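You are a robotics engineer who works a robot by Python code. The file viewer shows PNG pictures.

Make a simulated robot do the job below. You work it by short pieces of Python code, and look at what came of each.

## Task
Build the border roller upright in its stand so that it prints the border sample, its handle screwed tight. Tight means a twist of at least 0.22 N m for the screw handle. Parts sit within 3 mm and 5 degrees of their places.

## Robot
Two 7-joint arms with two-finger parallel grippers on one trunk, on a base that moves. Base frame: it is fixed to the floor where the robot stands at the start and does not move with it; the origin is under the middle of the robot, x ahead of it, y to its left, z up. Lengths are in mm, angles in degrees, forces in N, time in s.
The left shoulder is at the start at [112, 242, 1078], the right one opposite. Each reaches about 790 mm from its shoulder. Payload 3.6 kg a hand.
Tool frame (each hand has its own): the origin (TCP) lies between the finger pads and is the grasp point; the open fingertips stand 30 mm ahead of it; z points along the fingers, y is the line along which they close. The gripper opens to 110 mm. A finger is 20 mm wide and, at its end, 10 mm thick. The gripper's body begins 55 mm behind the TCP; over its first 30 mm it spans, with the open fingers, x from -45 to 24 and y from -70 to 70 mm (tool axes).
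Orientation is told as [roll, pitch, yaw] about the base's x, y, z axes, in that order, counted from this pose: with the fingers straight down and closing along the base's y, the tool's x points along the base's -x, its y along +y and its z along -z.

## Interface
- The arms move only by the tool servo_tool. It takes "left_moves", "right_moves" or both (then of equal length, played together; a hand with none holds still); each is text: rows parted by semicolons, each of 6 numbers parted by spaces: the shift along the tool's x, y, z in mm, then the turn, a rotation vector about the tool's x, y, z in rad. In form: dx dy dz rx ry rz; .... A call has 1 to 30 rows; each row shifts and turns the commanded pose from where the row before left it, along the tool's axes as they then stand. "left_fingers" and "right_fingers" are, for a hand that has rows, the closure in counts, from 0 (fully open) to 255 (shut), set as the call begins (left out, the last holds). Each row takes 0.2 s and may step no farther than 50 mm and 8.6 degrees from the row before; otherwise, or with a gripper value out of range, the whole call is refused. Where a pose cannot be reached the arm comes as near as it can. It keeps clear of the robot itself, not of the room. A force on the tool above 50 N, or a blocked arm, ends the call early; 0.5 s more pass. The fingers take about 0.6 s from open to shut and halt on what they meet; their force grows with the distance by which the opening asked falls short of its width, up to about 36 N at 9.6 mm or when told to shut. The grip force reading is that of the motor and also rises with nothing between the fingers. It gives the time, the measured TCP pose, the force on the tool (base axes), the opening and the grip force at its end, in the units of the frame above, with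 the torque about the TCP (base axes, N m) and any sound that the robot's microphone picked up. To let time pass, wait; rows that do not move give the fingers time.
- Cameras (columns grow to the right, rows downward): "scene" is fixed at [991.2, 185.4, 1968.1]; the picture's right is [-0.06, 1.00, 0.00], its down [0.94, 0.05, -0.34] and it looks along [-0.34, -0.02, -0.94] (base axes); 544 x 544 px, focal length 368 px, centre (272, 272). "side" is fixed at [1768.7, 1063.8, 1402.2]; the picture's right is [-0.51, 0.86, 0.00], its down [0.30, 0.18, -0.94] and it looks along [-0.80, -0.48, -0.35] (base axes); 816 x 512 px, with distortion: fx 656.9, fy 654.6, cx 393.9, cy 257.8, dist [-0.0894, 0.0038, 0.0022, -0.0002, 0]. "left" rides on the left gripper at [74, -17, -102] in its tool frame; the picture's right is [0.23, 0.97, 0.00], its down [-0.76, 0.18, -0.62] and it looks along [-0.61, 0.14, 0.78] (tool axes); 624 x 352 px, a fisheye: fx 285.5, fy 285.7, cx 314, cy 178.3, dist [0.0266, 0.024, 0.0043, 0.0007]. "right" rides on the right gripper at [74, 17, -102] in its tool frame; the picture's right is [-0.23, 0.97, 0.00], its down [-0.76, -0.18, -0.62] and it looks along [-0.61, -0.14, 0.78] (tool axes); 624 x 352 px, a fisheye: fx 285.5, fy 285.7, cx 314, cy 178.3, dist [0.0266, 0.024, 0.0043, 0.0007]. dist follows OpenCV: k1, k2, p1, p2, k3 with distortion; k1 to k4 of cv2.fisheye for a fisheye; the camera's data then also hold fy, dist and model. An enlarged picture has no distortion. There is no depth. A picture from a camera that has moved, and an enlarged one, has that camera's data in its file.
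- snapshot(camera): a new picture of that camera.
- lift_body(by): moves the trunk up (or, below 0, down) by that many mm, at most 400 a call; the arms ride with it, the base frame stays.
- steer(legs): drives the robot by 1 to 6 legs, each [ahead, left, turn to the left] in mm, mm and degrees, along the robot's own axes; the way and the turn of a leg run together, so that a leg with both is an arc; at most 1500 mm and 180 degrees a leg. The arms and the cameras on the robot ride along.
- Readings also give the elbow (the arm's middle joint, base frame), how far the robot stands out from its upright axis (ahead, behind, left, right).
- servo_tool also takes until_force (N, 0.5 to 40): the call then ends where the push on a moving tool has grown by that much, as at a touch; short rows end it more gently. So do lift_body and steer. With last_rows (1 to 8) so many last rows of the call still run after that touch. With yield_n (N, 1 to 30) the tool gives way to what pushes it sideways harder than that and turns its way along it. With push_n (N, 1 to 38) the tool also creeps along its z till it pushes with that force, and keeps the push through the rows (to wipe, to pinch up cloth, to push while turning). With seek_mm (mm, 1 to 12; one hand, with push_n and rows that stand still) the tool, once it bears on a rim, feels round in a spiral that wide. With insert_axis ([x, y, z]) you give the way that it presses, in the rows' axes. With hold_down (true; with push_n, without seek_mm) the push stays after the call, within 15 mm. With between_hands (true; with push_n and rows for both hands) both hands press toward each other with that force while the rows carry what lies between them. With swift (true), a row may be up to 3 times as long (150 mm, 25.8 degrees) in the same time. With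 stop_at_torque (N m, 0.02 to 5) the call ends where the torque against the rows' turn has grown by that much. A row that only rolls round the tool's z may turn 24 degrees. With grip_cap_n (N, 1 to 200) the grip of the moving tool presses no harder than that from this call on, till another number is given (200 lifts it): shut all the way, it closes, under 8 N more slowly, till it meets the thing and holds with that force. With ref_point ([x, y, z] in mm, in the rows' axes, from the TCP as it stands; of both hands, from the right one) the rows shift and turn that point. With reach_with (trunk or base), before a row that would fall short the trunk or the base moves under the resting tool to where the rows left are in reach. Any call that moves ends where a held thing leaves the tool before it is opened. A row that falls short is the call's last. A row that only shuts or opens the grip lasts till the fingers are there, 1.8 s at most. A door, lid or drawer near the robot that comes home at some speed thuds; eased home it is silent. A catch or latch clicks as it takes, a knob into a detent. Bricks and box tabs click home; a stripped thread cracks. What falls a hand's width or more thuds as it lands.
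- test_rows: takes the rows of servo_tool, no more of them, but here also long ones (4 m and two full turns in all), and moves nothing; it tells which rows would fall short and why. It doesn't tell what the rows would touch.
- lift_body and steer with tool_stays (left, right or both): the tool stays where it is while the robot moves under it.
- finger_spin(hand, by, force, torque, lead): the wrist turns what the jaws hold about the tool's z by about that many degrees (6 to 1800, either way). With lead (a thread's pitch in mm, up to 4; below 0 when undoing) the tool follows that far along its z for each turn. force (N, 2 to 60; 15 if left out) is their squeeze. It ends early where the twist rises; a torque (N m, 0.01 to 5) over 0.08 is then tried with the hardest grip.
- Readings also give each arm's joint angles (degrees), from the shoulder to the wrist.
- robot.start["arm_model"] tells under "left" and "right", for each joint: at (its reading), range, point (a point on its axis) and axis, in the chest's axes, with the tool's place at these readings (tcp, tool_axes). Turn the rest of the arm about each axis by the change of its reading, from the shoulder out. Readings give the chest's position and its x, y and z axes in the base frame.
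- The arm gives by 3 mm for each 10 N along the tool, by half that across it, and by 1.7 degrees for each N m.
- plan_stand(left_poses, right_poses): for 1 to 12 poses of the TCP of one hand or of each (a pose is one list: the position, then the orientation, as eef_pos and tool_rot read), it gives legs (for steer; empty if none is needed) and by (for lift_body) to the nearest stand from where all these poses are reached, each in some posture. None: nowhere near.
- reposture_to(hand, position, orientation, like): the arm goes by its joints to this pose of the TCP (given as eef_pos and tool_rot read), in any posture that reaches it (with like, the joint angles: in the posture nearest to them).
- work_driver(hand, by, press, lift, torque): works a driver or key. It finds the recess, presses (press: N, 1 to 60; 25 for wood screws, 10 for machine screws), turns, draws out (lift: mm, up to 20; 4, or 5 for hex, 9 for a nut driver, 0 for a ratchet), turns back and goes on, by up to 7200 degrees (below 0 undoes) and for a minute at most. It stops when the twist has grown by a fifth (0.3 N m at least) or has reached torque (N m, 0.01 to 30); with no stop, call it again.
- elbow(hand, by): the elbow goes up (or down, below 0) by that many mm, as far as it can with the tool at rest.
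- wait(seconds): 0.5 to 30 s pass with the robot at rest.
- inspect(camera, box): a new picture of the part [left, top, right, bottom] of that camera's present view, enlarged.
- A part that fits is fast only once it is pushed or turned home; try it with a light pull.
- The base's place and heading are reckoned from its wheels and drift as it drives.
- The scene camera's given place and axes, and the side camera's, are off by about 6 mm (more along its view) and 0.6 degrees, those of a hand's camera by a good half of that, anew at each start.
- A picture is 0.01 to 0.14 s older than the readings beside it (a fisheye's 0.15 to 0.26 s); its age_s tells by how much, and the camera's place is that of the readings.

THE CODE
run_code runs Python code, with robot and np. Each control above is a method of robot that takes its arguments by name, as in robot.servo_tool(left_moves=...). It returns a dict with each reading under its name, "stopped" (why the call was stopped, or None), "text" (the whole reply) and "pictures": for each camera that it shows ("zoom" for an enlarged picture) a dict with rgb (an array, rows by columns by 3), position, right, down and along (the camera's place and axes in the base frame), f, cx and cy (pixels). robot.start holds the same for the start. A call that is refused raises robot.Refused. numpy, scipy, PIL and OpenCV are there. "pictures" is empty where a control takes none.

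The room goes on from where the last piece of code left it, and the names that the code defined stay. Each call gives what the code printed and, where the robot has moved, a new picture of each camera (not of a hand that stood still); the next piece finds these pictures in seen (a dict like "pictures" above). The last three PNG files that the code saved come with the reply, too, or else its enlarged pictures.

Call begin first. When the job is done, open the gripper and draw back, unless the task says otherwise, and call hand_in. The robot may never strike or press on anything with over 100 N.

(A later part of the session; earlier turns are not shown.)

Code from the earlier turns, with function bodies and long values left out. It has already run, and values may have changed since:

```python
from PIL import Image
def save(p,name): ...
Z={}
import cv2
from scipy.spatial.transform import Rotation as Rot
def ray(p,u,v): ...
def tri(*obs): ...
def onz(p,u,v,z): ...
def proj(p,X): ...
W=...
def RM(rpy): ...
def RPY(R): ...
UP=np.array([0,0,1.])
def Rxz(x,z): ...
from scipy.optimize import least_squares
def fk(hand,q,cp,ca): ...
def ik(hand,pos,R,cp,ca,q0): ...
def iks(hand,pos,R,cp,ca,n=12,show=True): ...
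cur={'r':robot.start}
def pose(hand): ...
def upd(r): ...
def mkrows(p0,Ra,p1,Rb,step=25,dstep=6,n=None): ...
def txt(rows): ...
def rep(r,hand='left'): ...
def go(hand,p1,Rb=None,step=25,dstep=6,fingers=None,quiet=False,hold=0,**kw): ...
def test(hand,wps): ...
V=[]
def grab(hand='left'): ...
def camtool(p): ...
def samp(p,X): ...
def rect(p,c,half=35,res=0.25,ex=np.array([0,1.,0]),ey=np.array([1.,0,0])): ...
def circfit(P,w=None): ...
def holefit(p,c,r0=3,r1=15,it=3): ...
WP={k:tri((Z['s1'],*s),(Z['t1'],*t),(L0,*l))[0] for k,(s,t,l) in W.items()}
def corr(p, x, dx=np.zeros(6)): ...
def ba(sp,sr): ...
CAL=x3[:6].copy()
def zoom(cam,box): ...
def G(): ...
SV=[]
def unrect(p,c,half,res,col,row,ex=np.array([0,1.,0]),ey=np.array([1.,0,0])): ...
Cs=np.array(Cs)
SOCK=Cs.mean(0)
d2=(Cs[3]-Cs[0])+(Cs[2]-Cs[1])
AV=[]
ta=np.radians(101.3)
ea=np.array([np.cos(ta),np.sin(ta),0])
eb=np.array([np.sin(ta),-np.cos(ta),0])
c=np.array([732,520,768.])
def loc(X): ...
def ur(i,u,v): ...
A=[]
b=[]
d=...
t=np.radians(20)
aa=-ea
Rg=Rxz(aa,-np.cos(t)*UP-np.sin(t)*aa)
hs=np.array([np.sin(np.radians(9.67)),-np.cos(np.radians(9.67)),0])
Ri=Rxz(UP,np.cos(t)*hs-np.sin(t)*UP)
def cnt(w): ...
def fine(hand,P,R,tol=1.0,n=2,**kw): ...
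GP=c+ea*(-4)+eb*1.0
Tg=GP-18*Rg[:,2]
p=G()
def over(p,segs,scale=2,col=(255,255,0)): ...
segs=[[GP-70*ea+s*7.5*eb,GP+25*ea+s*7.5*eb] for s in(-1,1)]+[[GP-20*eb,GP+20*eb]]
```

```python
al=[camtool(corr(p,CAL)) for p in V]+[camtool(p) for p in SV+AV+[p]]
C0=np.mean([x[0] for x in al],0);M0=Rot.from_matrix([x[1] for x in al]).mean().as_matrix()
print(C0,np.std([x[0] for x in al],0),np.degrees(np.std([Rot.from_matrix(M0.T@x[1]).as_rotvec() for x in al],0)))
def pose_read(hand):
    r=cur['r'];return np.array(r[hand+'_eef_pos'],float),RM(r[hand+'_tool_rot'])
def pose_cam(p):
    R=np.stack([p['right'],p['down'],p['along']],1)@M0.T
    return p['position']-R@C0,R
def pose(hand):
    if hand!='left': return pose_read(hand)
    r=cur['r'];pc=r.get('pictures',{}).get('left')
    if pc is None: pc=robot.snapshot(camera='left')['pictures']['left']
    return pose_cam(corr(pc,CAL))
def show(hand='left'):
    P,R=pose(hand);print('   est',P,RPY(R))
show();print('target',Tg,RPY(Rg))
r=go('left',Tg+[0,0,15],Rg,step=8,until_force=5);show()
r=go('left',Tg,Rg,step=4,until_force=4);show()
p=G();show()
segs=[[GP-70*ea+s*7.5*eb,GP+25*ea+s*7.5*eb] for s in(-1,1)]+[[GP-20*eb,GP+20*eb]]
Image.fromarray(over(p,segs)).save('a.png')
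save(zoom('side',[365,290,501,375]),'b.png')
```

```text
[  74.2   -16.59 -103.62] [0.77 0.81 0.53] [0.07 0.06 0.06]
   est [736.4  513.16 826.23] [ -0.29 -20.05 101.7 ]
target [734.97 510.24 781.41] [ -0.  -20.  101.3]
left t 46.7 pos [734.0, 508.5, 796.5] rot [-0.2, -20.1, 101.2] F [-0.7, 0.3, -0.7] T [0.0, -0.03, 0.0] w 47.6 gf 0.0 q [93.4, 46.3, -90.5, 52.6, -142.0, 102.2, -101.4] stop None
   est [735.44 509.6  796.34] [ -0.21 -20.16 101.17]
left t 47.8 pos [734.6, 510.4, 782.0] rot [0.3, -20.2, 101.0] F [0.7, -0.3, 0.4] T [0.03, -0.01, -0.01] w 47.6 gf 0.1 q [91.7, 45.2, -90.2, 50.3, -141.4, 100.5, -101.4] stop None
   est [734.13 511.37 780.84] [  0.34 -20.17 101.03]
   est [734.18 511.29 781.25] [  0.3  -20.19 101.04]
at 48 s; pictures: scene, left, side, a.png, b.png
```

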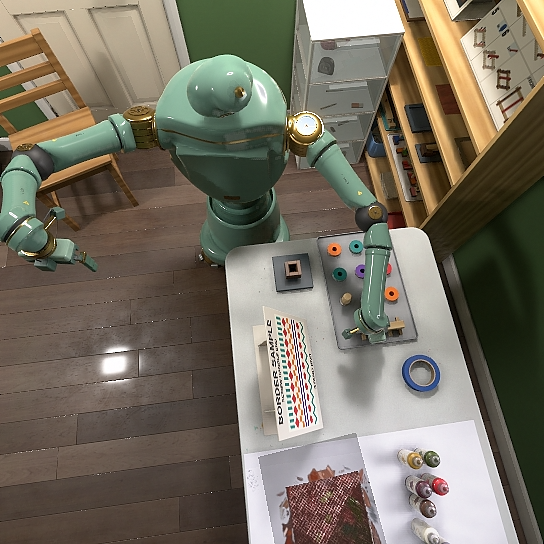

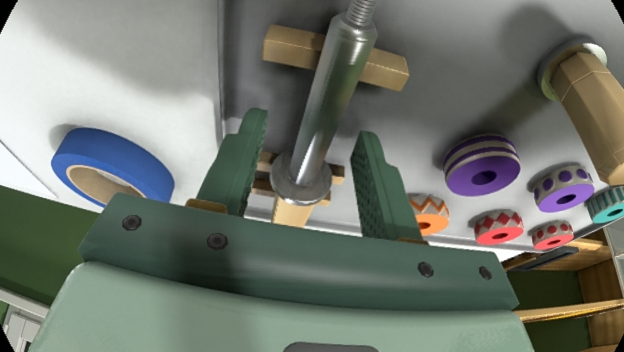

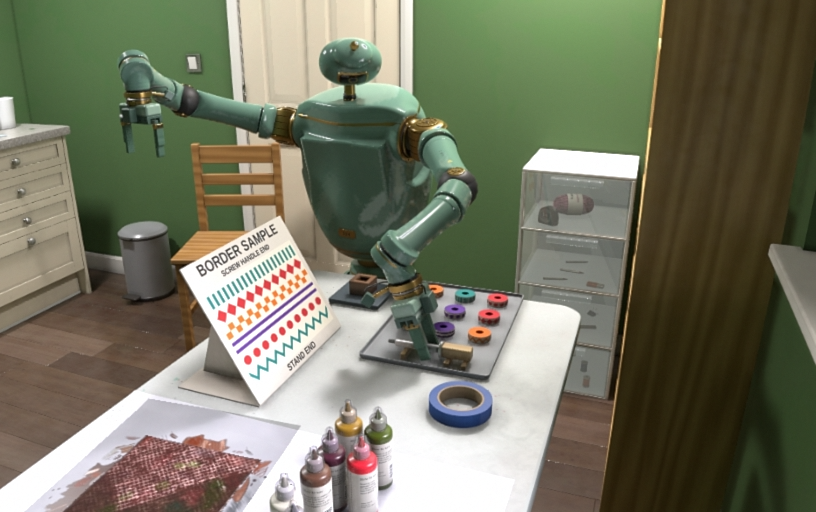

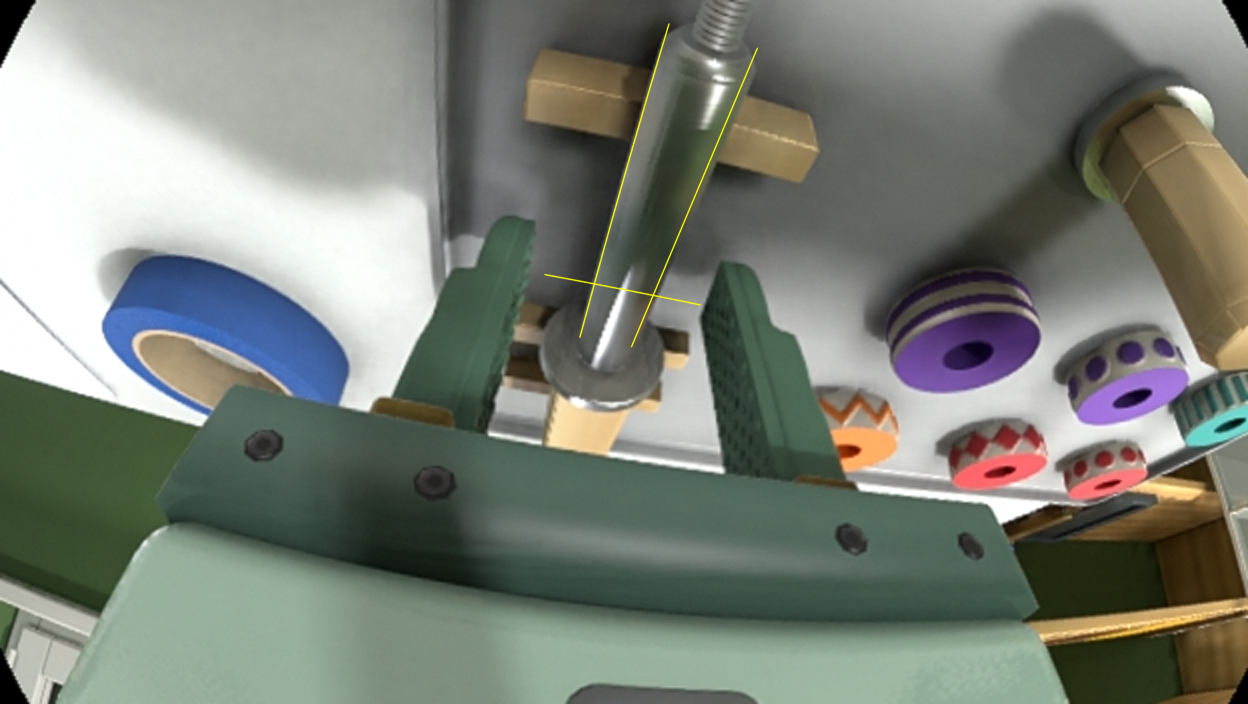

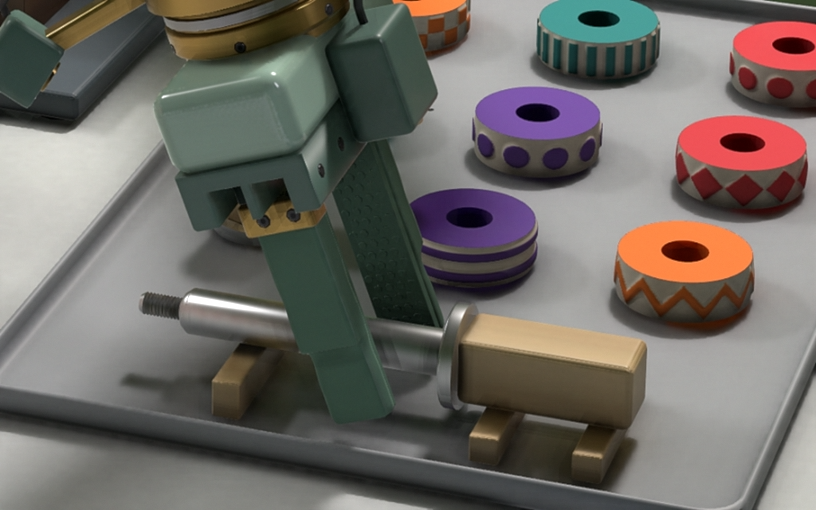

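```python
def fing(hand,c,n=3,**kw):
    r=upd(robot.servo_tool(**{hand+'_moves':txt([np.zeros(6)]*n),hand+'_fingers':int(c)},**kw));rep(r,hand);return r
fing('left',cnt(21));fing('left',255,4);show()
pg=G();Pg,Rgm=pose('left')
r=go('left',Pg+[0,0,12],Rgm,step=3);r=go('left',Pg+[0,0,60],Rgm,step=12,hold=3)
pl=G()
Image.fromarray(np.vstack([pg['rgb'],pl['rgb']])).save('a.png')
save(zoom('side',[365,280,501,365]),'b.png')
```

```text
left t 49.3 pos [734.7, 510.6, 782.0] rot [0.5, -20.0, 101.3] F [0.0, -0.6, 0.8] T [-0.01, 0.01, -0.01] w 20.5 gf 0.2 q [91.7, 45.1, -90.1, 49.9, -141.2, 100.5, -101.5] stop None
left t 50.5 pos [734.3, 510.7, 782.0] rot [0.5, -20.0, 101.2] F [0.7, -0.3, -0.4] T [-0.01, 0.01, 0.04] w 15.0 gf 35.8 q [91.7, 45.2, -90.1, 50.1, -141.2, 100.6, -101.5] stop None
   est [734.68 511.15 781.96] [  0.48 -20.   101.23]
left t 52.2 pos [735.0, 510.0, 793.3] rot [0.5, -20.0, 101.2] F [-0.2, 0.5, -0.5] T [-0.02, -0.02, -0.01] w 15.0 gf 36.3 q [93.3, 45.5, -90.7, 50.5, -141.3, 102.1, -102.5] stop None
left t 53.9 pos [734.4, 510.0, 841.1] rot [0.5, -20.0, 101.2] F [-0.3, 0.0, -1.0] T [-0.05, 0.0, 0.0] w 15.0 gf 36.4 q [99.7, 47.8, -93.2, 55.0, -142.3, 108.6, -105.0] stop None
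at 54 s; pictures: scene, left, side, a.png, b.png
```

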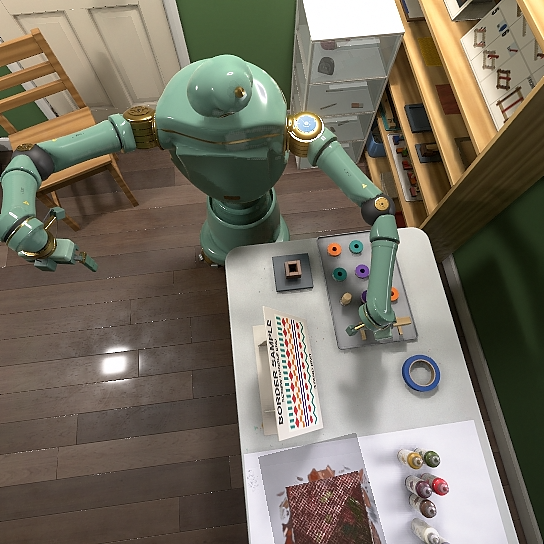

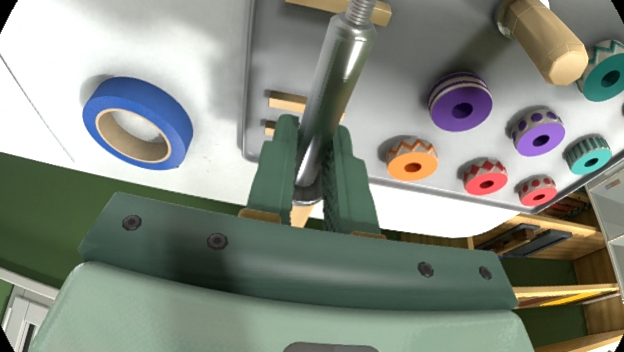

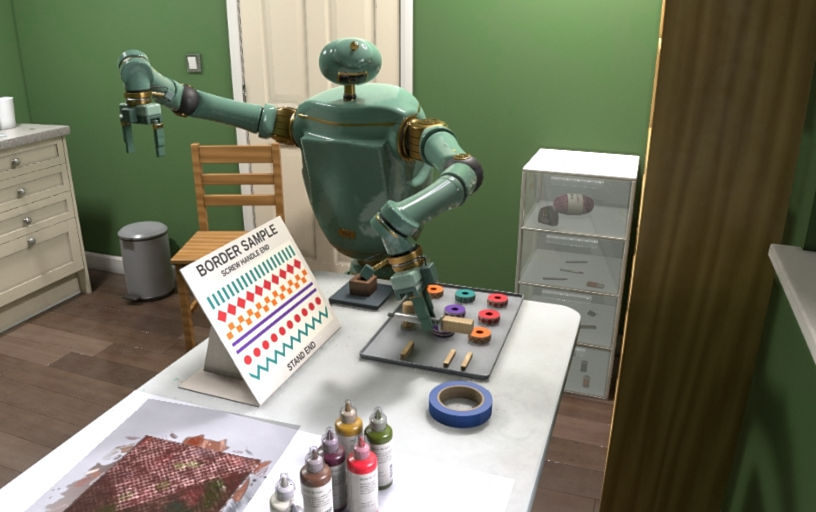

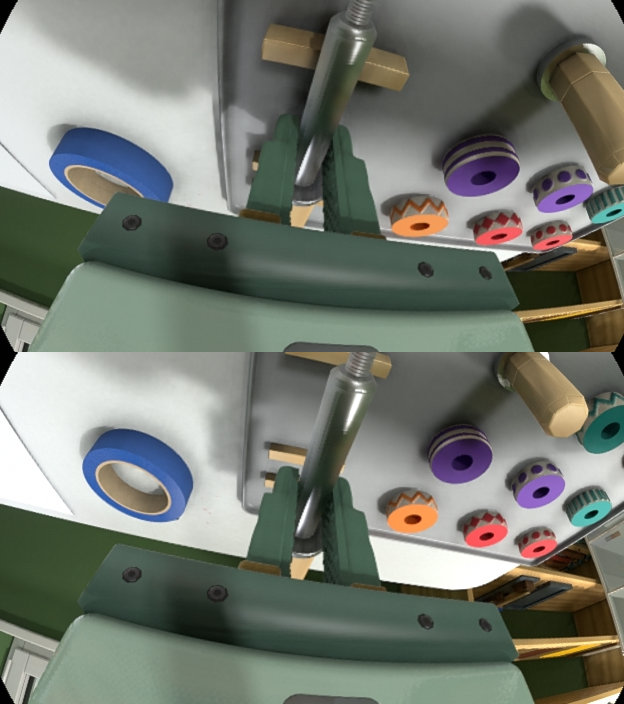

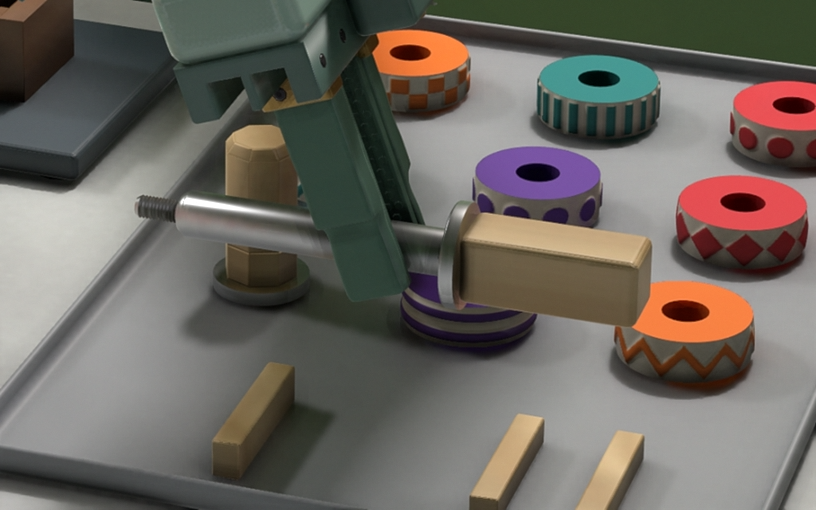

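```python
B=c+86*ea+1.0*eb;B[2]=764.5
Bt=Rgm.T@(B-Pg)
Ac=np.stack([aa,-UP,np.cross(aa,-UP)],1);At=np.stack([UP,hs,np.cross(UP,hs)],1)
Ri=At@Ac.T@Rgm;print(Bt,RPY(Ri))
def Pins(h): return SOCK+[0,0,h]-Ri@Bt
print(Pins(0))
r=go('left',[720,500,930],Rgm,step=18)
r=go('left',[610,420,970],RM([0,25,100]),step=15,dstep=4)
r=go('left',Pins(60),Ri,step=15,dstep=4);show();print(r['left_elbow'])
```

```text
[-83.48  -0.43  49.03] [ 0.31 70.01 99.51]
[542.94 251.25 883.77]
left t 56.1 pos [719.7, 497.8, 931.4] rot [0.5, -20.3, 101.1] F [0.7, 0.5, -0.8] T [-0.01, -0.03, 0.01] w 15.0 gf 36.3 q [112.8, 51.6, -98.8, 64.5, -144.9, 121.8, -109.5] stop None
left t 58.9 pos [608.6, 421.3, 970.6] rot [-0.1, 25.0, 100.1] F [-0.6, 0.0, -0.5] T [-0.01, -0.02, -0.02] w 15.0 gf 36.3 q [102.6, 79.8, -76.1, 94.8, -102.7, 110.2, -98.1] stop None
left t 62.0 pos [543.0, 253.0, 943.1] rot [-0.2, 70.0, 99.1] F [-0.3, 0.0, -2.2] T [0.0, 0.01, 0.01] w 15.0 gf 36.3 q [81.2, 89.9, -80.8, 121.3, -38.3, 55.0, -102.8] stop None
   est [541.14 252.45 943.98] [-0.   69.96 99.2 ]
[261.6, 554.6, 1074.6]
at 62 s; pictures: scene, left, side
```

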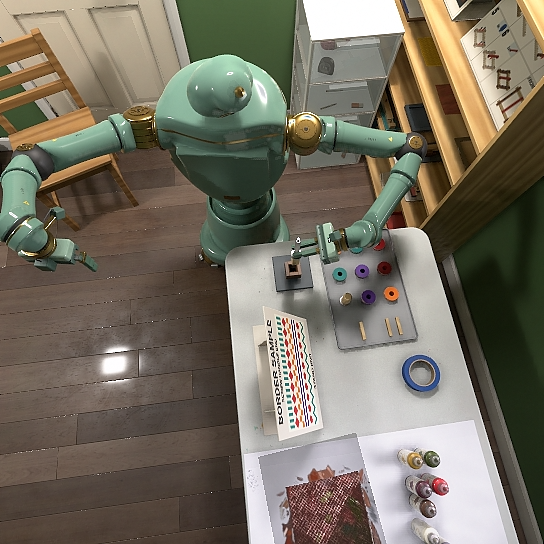

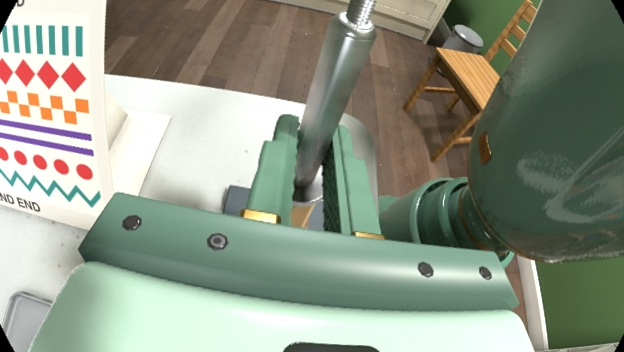

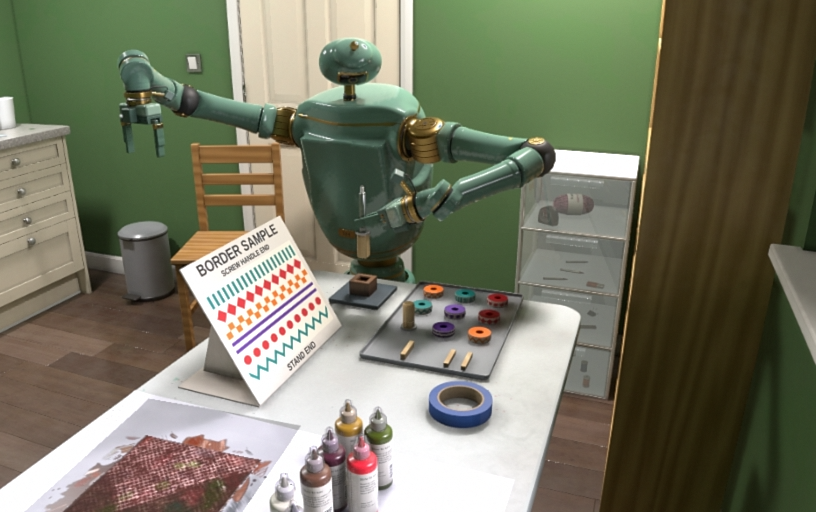

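```python
def fitcam(ob):
    def f(x): return np.r_[np.ravel([(proj(corr(p,x),X)[0]-np.array(uv)-0.5)/1.0 for p,X,uv in ob]),x[:3]/8,x[3:]/0.012]
    s=least_squares(f,np.zeros(6),x_scale='jac');print(s.x[:3],np.degrees(s.x[3:]),np.sqrt(np.mean(s.fun[:-6]**2)));return s.x
CS=fitcam([(Z['s1'],WP[k],W[k][0]) for k in W]+[(Z['s3'],Cs[i],uv) for i,uv in zip([3,2,1,0],[(296,214),(414,230),(462,185),(348,170)])])
CT=fitcam([(Z['t1'],WP[k],W[k][1]) for k in W]+[(Z['t3'],Cs[i],uv) for i,uv in zip([3,2,1,0],[(219,308),(313,298),(300,213),(208,223)])])
CALS={'left':CAL,'side':CS,'scene':CT}
def zoom(cam,box):
    p=dict(robot.inspect(camera=cam,box=[int(b) for b in box])['pictures']['zoom'])
    return corr(p,CALS[cam]) if cam in CALS else p
r=go('left',Pins(20),Ri,step=10);r=go('left',Pins(6),Ri,step=4,until_force=4);show();print(Pins(6))
e1=np.array([-hs[1],hs[0],0]);e2=-hs
def box(c,h,z0,z1):
    cs=[c+h*(s*e1+t*e2) for s,t in [(1,1),(1,-1),(-1,-1),(-1,1)]]
    return [[[*k[:2],z0],[*k[:2],z1]] for k in cs]
zs=zoom('side',[300,215,436,300]);zt=zoom('scene',[250,215,340,305])
segs=box(SOCK,12,SOCK[2]+6,SOCK[2]+66)+[list(Cs)+[Cs[0]]]
Image.fromarray(over(zs,segs,2)[:,400:1200]).save('a.png');Image.fromarray(over(zt,segs,2)).save('b.png')
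```

```text
[-3.24  1.42 -2.92] [-0.25 -0.21 -0.34] 1.16205404227625
[0.71 4.78 1.69] [0.22 0.04 0.08] 0.6212223805329069
left t 63.5 pos [543.2, 251.1, 902.6] rot [0.1, 70.5, 99.2] F [-0.2, -0.4, -2.2] T [0.0, 0.02, 0.0] w 15.0 gf 35.4 q [76.6, 87.1, -83.5, 118.4, -35.6, 52.5, -110.3] stop None
left t 64.7 pos [541.5, 251.2, 887.9] rot [0.9, 70.1, 100.1] F [0.3, 0.1, -1.2] T [0.03, 0.02, -0.03] w 15.0 gf 36.2 q [75.0, 86.7, -84.3, 117.8, -35.1, 51.8, -112.2] stop None
   est [541.95 251.48 888.49] [  0.9   70.05 100.14]
[542.94 251.25 889.77]
at 65 s; pictures: scene, left, side, a.png, b.png
```

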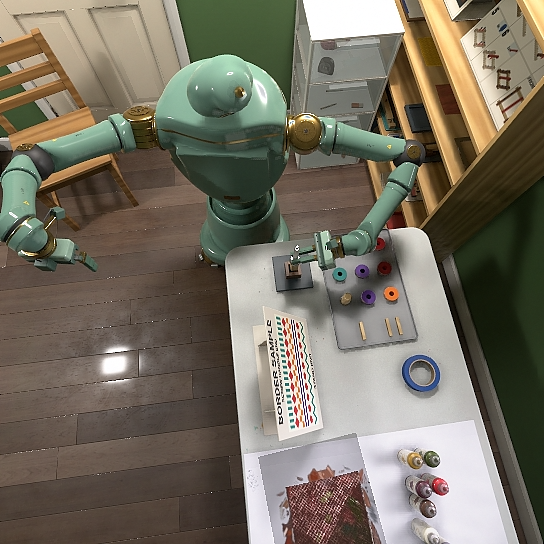

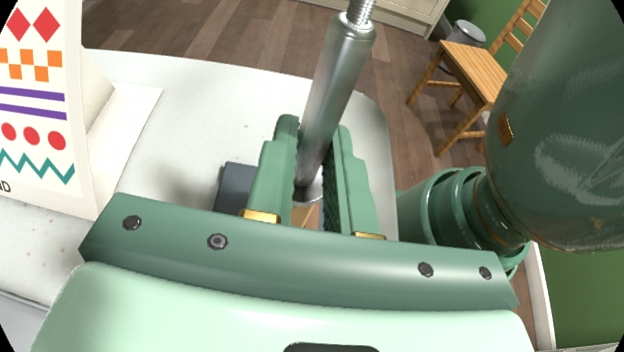

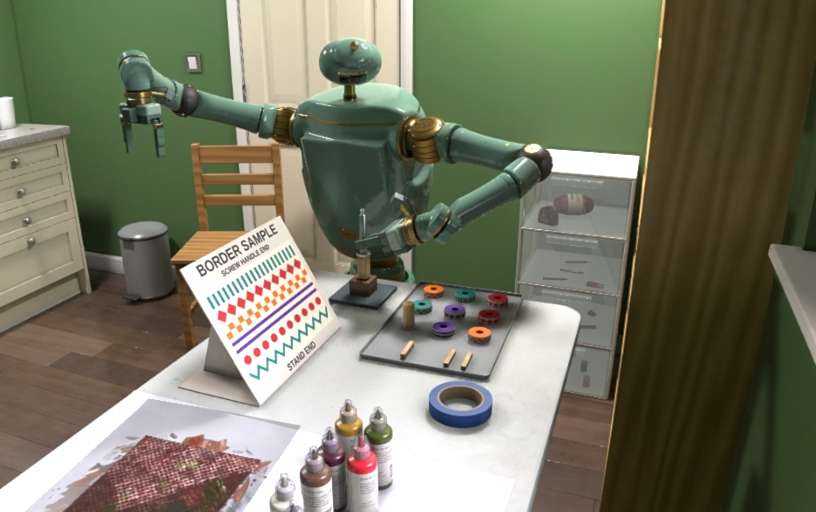

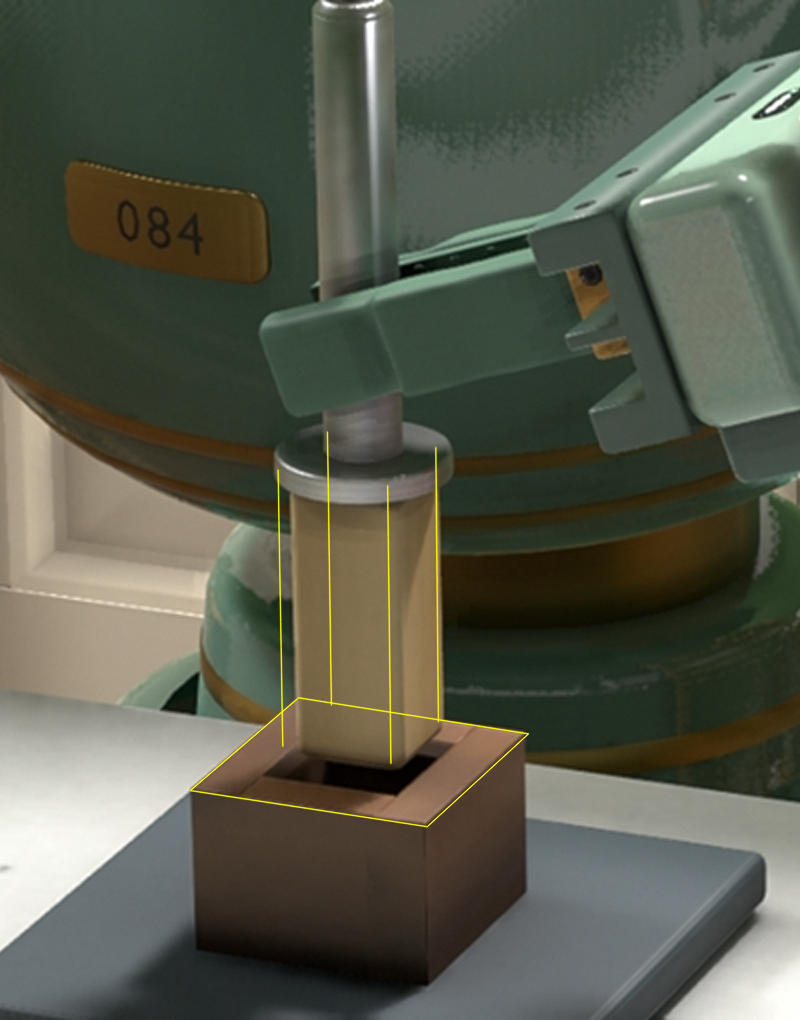

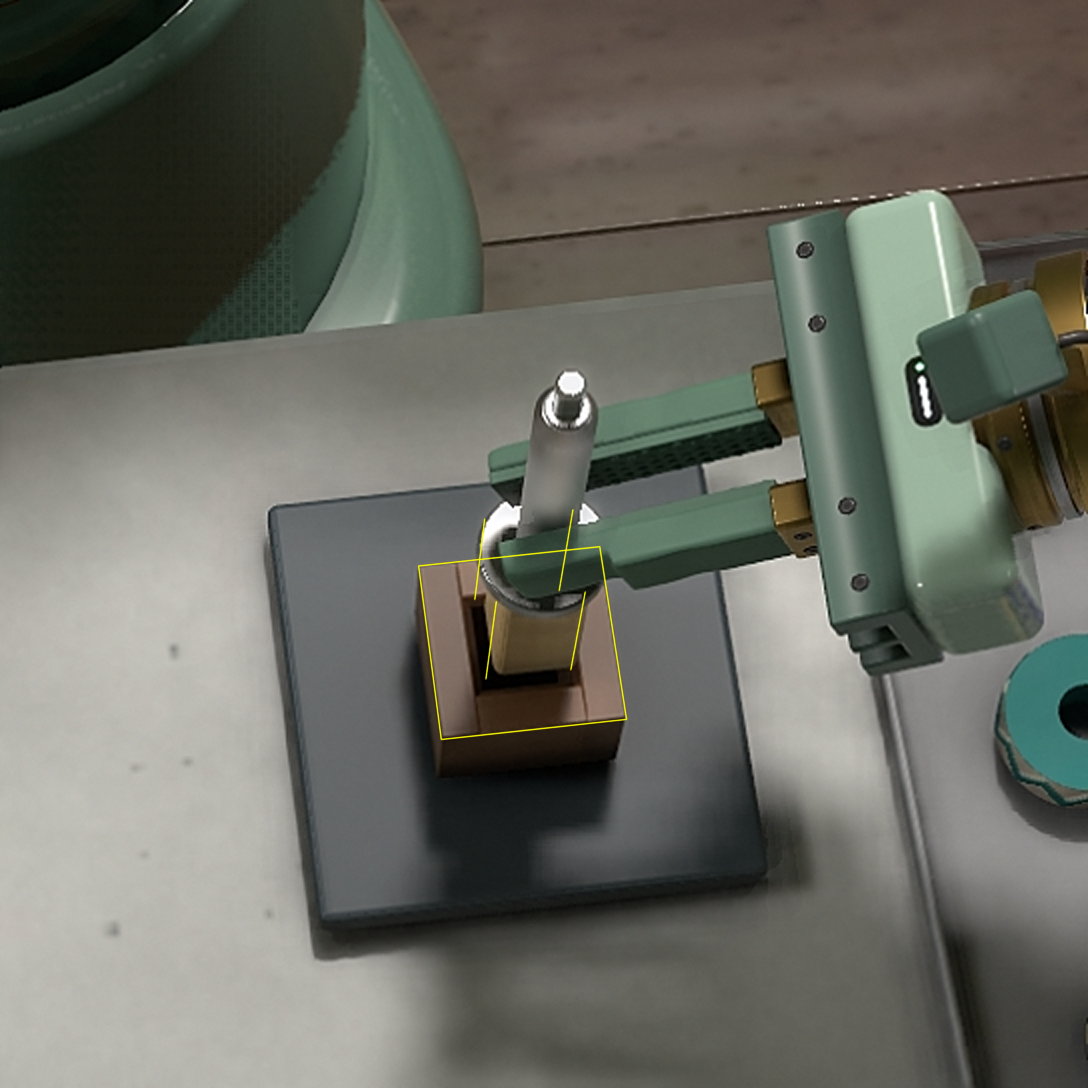

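```python
P,R=pose('left');Ax=Rgm.T@aa
print('B est',P+R@Bt-SOCK,'axis',R@Ax)
def rel(hand,d,rv=(0,0,0),n=1,about=None,hold=0,quiet=False,**kw):
    P,R=pose(hand);dR=Rot.from_rotvec(np.array(rv,float)).as_matrix()
    P1=P+np.array(d,float)
    if about is not None: P1=np.array(about)+dR@(P-about)+d
    rows=mkrows(P,R,P1,dR@R,n=n)+[np.zeros(6)]*hold
    r=upd(robot.servo_tool(**{hand+'_moves':txt(rows)},**kw))
    if not quiet or r['stopped']: rep(r,hand)
    return r
rv=Rot.from_matrix(Ri@R.T).as_rotvec();print(np.degrees(rv))
r=rel('left',[2.0,-1.3,-1],rv,n=2,about=P+R@Bt,hold=2)
P,R=pose('left');print('B est',P+R@Bt-SOCK,'axis',R@Ax)
def look_ins(h):
    zs=zoom('side',[300,215,436,300]);zt=zoom('scene',[250,215,340,305])
    segs=box(SOCK,11.5,SOCK[2]+h,SOCK[2]+h+60)+[list(Cs)+[Cs[0]]]
    Image.fromarray(np.hstack([over(zs,segs,2)[:,500:1000],over(zt,segs,2)[:1020,300:800]])).save('a.png')
look_ins(4)
```

```text
B est [-1.29  0.12  4.73] axis [0. 0. 1.]
[ 0.07 -0.19 -0.08]
left t 65.6 pos [543.3, 250.0, 888.5] rot [0.9, 70.1, 100.1] F [0.8, -0.7, -1.3] T [0.05, -0.02, 0.02] w 15.0 gf 35.9 q [75.1, 86.2, -84.2, 117.7, -35.3, 51.5, -111.8] stop None
B est [-0.42 -1.61  4.29] axis [0. 0. 1.]
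at 66 s; pictures: scene, side, a.png
```

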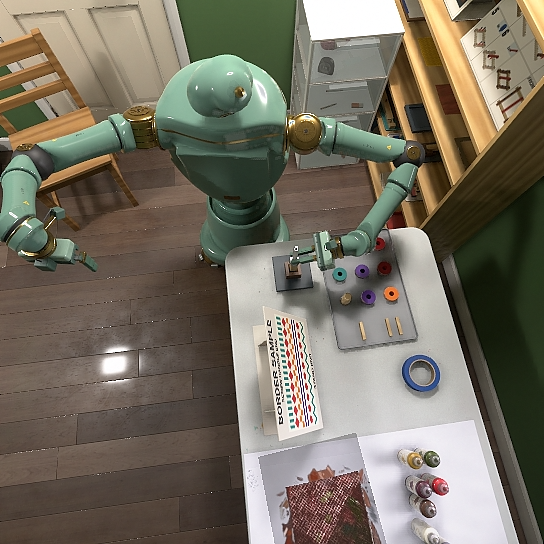

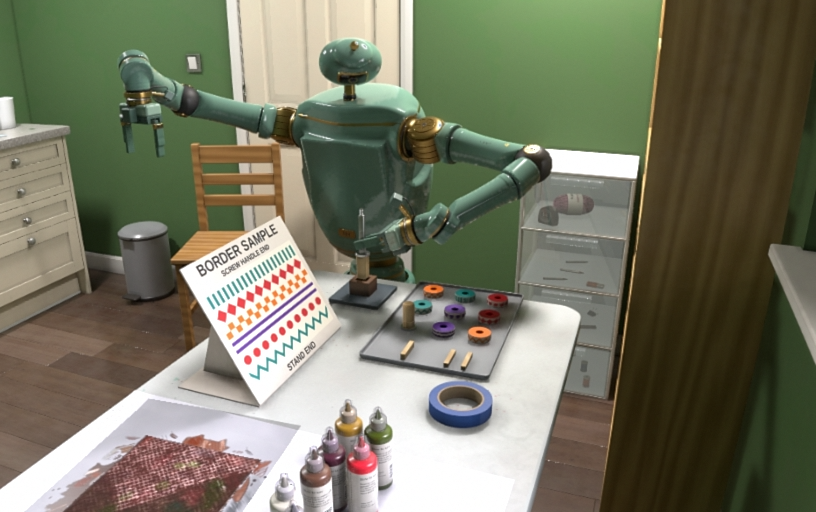

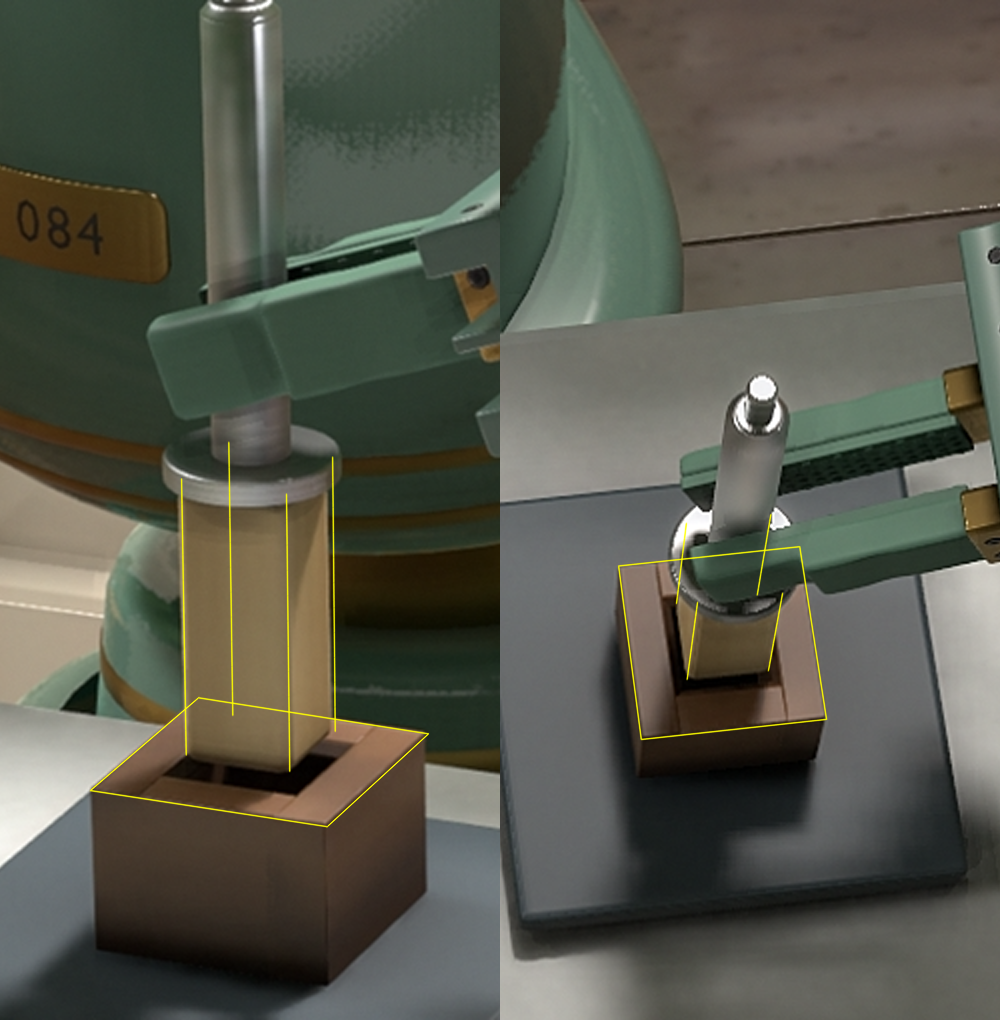

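```python
r=rel('left',[0,0.5,-14],n=7,until_force=6,hold=2)
P,R=pose('left');print('B est',P+R@Bt-SOCK,'axis',R@Ax)
if not r['stopped']:
    r=rel('left',[0,0,-32],n=16,until_force=6);print(r['text'][:300])
    P,R=pose('left');print('B est',P+R@Bt-SOCK,'axis',R@Ax)
look_ins((P+R@Bt-SOCK)[2])
```

```text
left t 67.6 pos [542.7, 248.8, 874.9] rot [0.9, 70.0, 100.1] F [-0.1, 0.2, -1.2] T [0.02, 0.03, -0.02] w 15.0 gf 36.3 q [73.4, 85.3, -84.9, 116.5, -34.4, 50.9, -114.3] stop None
B est [-0.85 -2.25 -9.43] axis [0. 0. 1.]
left t 71.0 pos [543.2, 249.0, 848.1] rot [0.4, 70.1, 99.6] F [-1.1, -0.2, 2.2] T [0.01, 0.1, -0.03] w 15.0 gf 35.6 q [70.4, 83.2, -85.7, 113.9, -32.6, 50.1, -119.1] stop stopped in row 15 (left hand): the force on the tool changed by as much as was asked; the commanded pose now lies on the row's line, as far along as the tool got
time_s: 71.0
left_eef_pos: [543.2, 249.0, 848.1]
left_tool_rot: [0.4, 70.1, 99.6]
left_ft_force: [-1.1, -0.2, 2.2]
left_ft_torque: [0.01, 0.1, -0.03]
left_width: 15.0
left_finger_force: 35.6
left_joint angles: [70.4, 83.2, -85.7, 113.9, -32.6, 50.1, -119.1]
left_elbow: [284.3, 546.2, 1046.7]
right_e
B est [ -0.23  -1.22 -34.27] axis [-0.  0.  1.]
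at 71 s; pictures: scene, left, side, a.png
```

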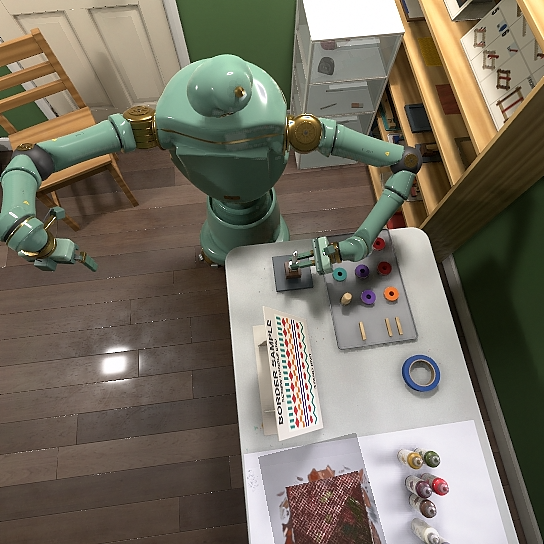

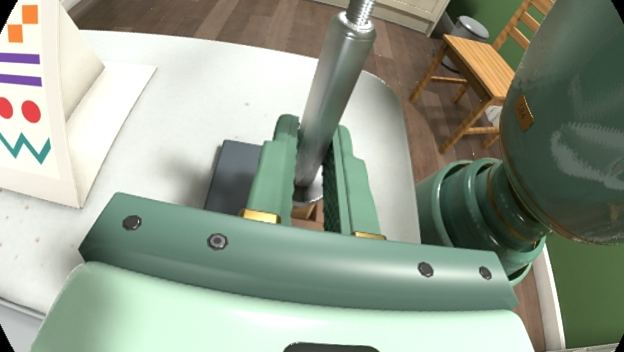

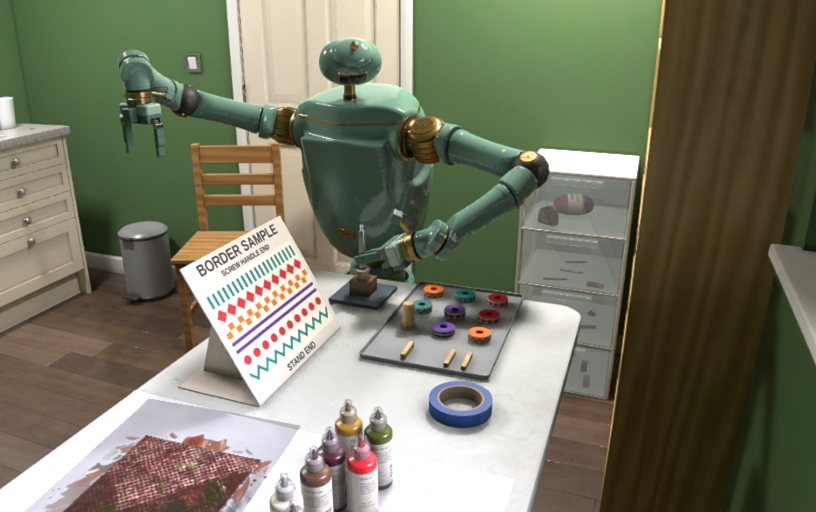

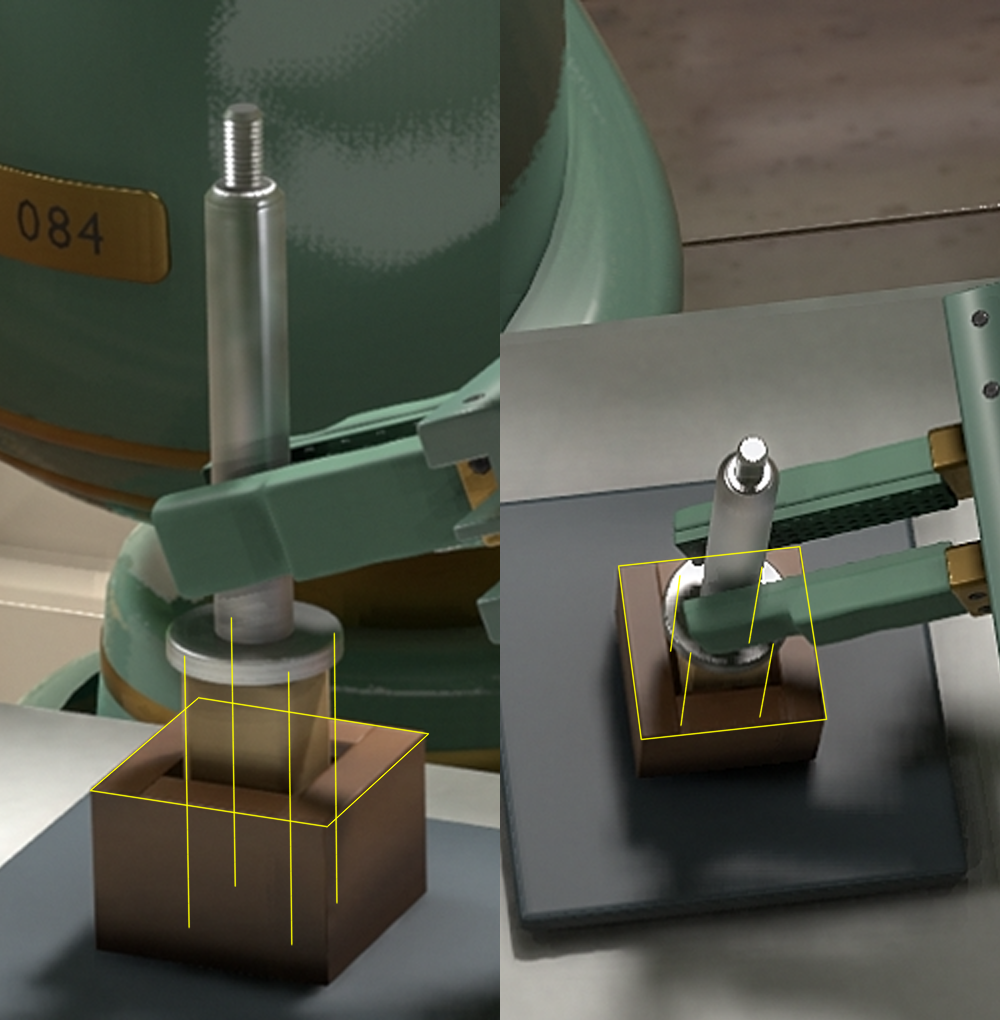

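```python
fing('left',cnt(19),3);fing('left',cnt(60),3)
P,R=pose('left')
r=go('left',P-R[:,2]*60+[0,0,10],R,step=10)
r=go('left',[535,330,980],RM([0,45,99.7]),step=20,dstep=5)
zs=zoom('side',[300,215,436,300]);zt=zoom('scene',[250,215,340,305])
segs=[[SOCK,SOCK+[0,0,141]]]+[list(Cs)+[Cs[0]]]
Image.fromarray(np.hstack([over(zs,segs,2)[:,500:1000],over(zt,segs,2)[:1020,300:800]])).save('a.png')
```

```text
left t 72.2 pos [543.1, 249.3, 849.5] rot [0.4, 70.1, 99.6] F [0.4, 0.3, 0.3] T [0.02, -0.01, -0.01] w 18.9 gf 0.1 q [70.4, 83.1, -85.7, 113.8, -32.7, 50.1, -119.1] stop None
left t 73.2 pos [542.8, 249.2, 849.8] rot [0.7, 70.1, 99.7] F [0.7, 0.4, -0.1] T [0.01, 0.03, 0.03] w 59.6 gf 0.1 q [70.4, 83.1, -85.7, 113.9, -32.7, 50.1, -119.0] stop None
left t 75.0 pos [535.0, 306.6, 880.0] rot [0.7, 70.1, 99.8] F [-1.1, 0.7, -0.4] T [-0.04, 0.01, 0.01] w 59.6 gf 0.0 q [71.3, 90.7, -82.7, 110.8, -34.3, 63.4, -123.4] stop None
left t 77.2 pos [534.4, 328.0, 980.4] rot [0.0, 44.7, 99.8] F [0.3, -0.4, -0.7] T [0.0, -0.01, 0.01] w 59.6 gf 0.0 q [81.6, 94.4, -61.2, 118.8, -71.4, 82.4, -84.5] stop None
at 77 s; pictures: scene, left, side, a.png
```

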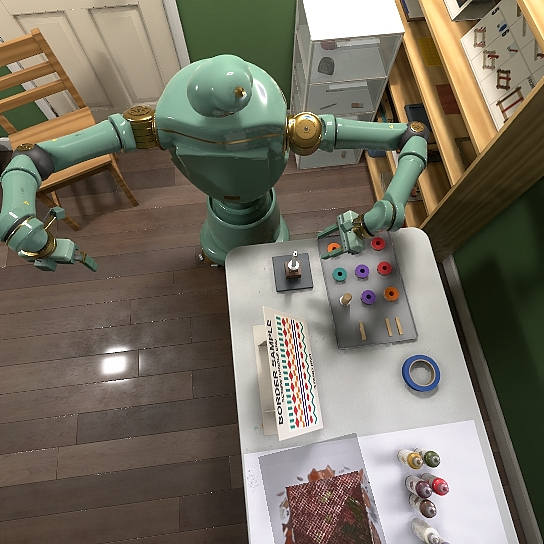

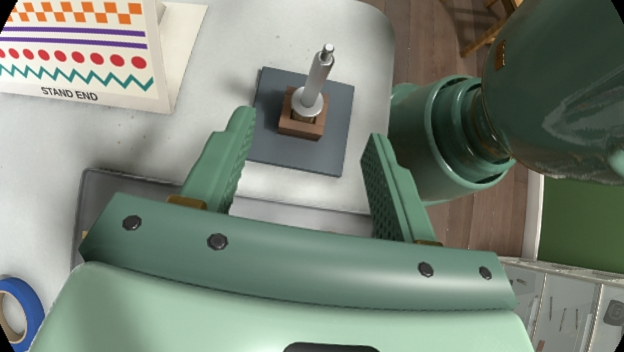

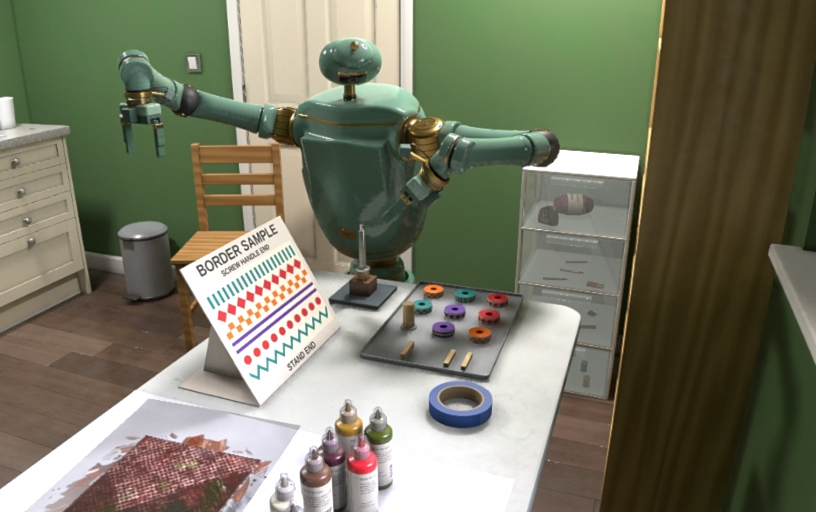

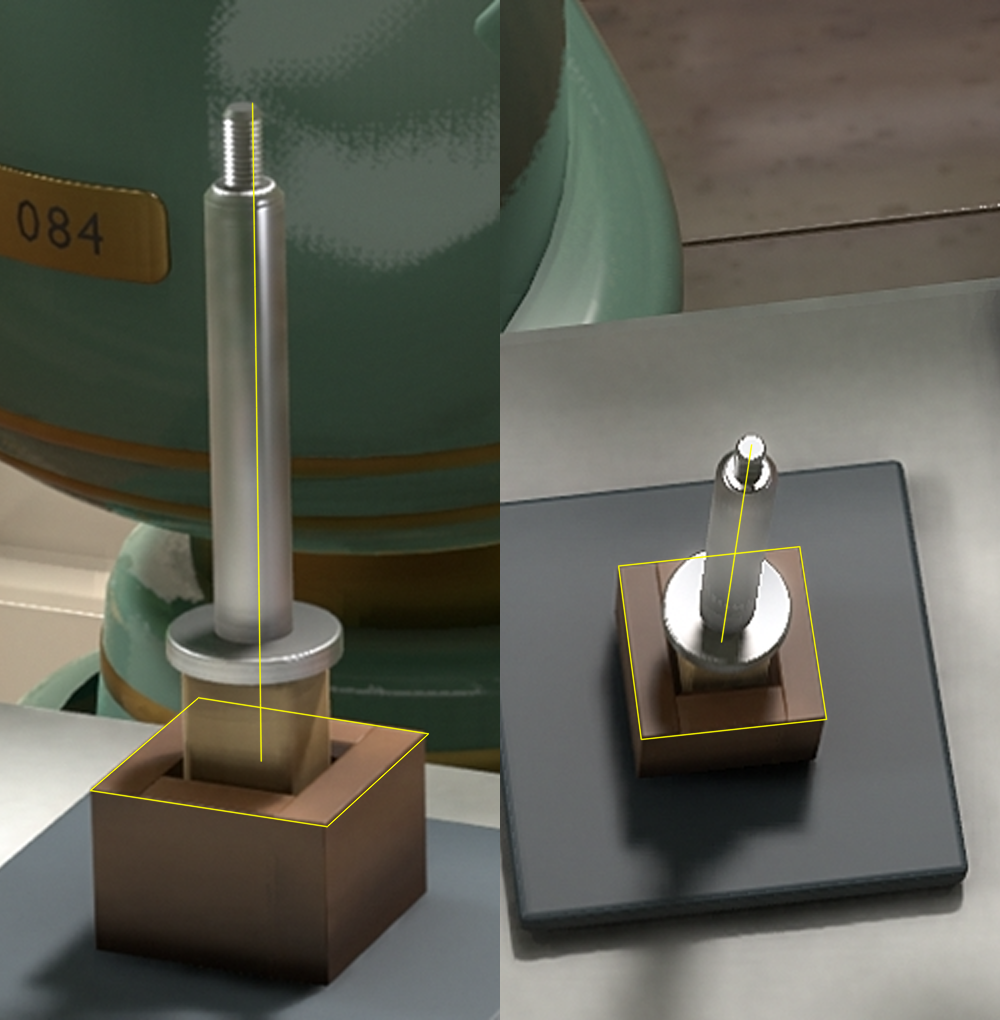

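```python
TV=[]
def zat(cam,X,half=30):
    p=robot.snapshot(camera=cam)['pictures'][cam];u,v=proj(p,X)[0];h,w=p['rgb'].shape[:2]
    hw=half*w/h
    u=np.clip(u,hw,w-hw);v=np.clip(v,half,h-half)
    return zoom(cam,[u-hw,v-half,u+hw,v+half])
TIP=SOCK+[0,0,141]
for P,rpy in [([546,250,985],[0,25,99.7]),([546,234,985],[0,0,99.7]),([546,234,985],[0,0,150]),([546,234,985],[0,0,45])]:
    r=go('left',P,RM(rpy))
    if r['stopped']:break
    p=G();TV.append(p)
Image.fromarray(np.hstack([rect(p,TIP,15,0.1) for p in TV])).save('a.png')
```

```text
left t 78.5 pos [545.9, 250.6, 984.3] rot [-0.3, 25.4, 99.7] F [0.4, 1.0, 0.5] T [0.0, 0.01, 0.01] w 59.6 gf 0.1 q [90.0, 73.1, -58.5, 126.5, -102.8, 100.7, -57.1] stop None
left t 80.4 pos [546.5, 234.1, 985.0] rot [-0.1, -0.4, 99.6] F [0.0, -0.7, -0.5] T [-0.01, 0.01, 0.03] w 59.6 gf 0.1 q [107.8, 56.2, -75.0, 124.9, -125.6, 130.8, -57.6] stop None
left t 83.2 pos [545.8, 235.0, 983.5] rot [0.5, -0.1, 150.0] F [-0.3, 0.4, -0.4] T [0.0, -0.02, -0.01] w 59.6 gf 0.1 q [101.5, 55.6, -67.7, 124.9, -130.5, 136.2, -10.6] stop None
left t 87.7 pos [543.3, 234.6, 985.1] rot [0.2, -0.4, 45.1] F [0.0, 0.3, -0.4] T [0.04, 0.01, -0.01] w 59.6 gf 0.1 q [115.0, 57.4, -83.4, 125.5, -119.6, 123.7, -108.4] stop None
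at 88 s; pictures: scene, left, side, a.png
```

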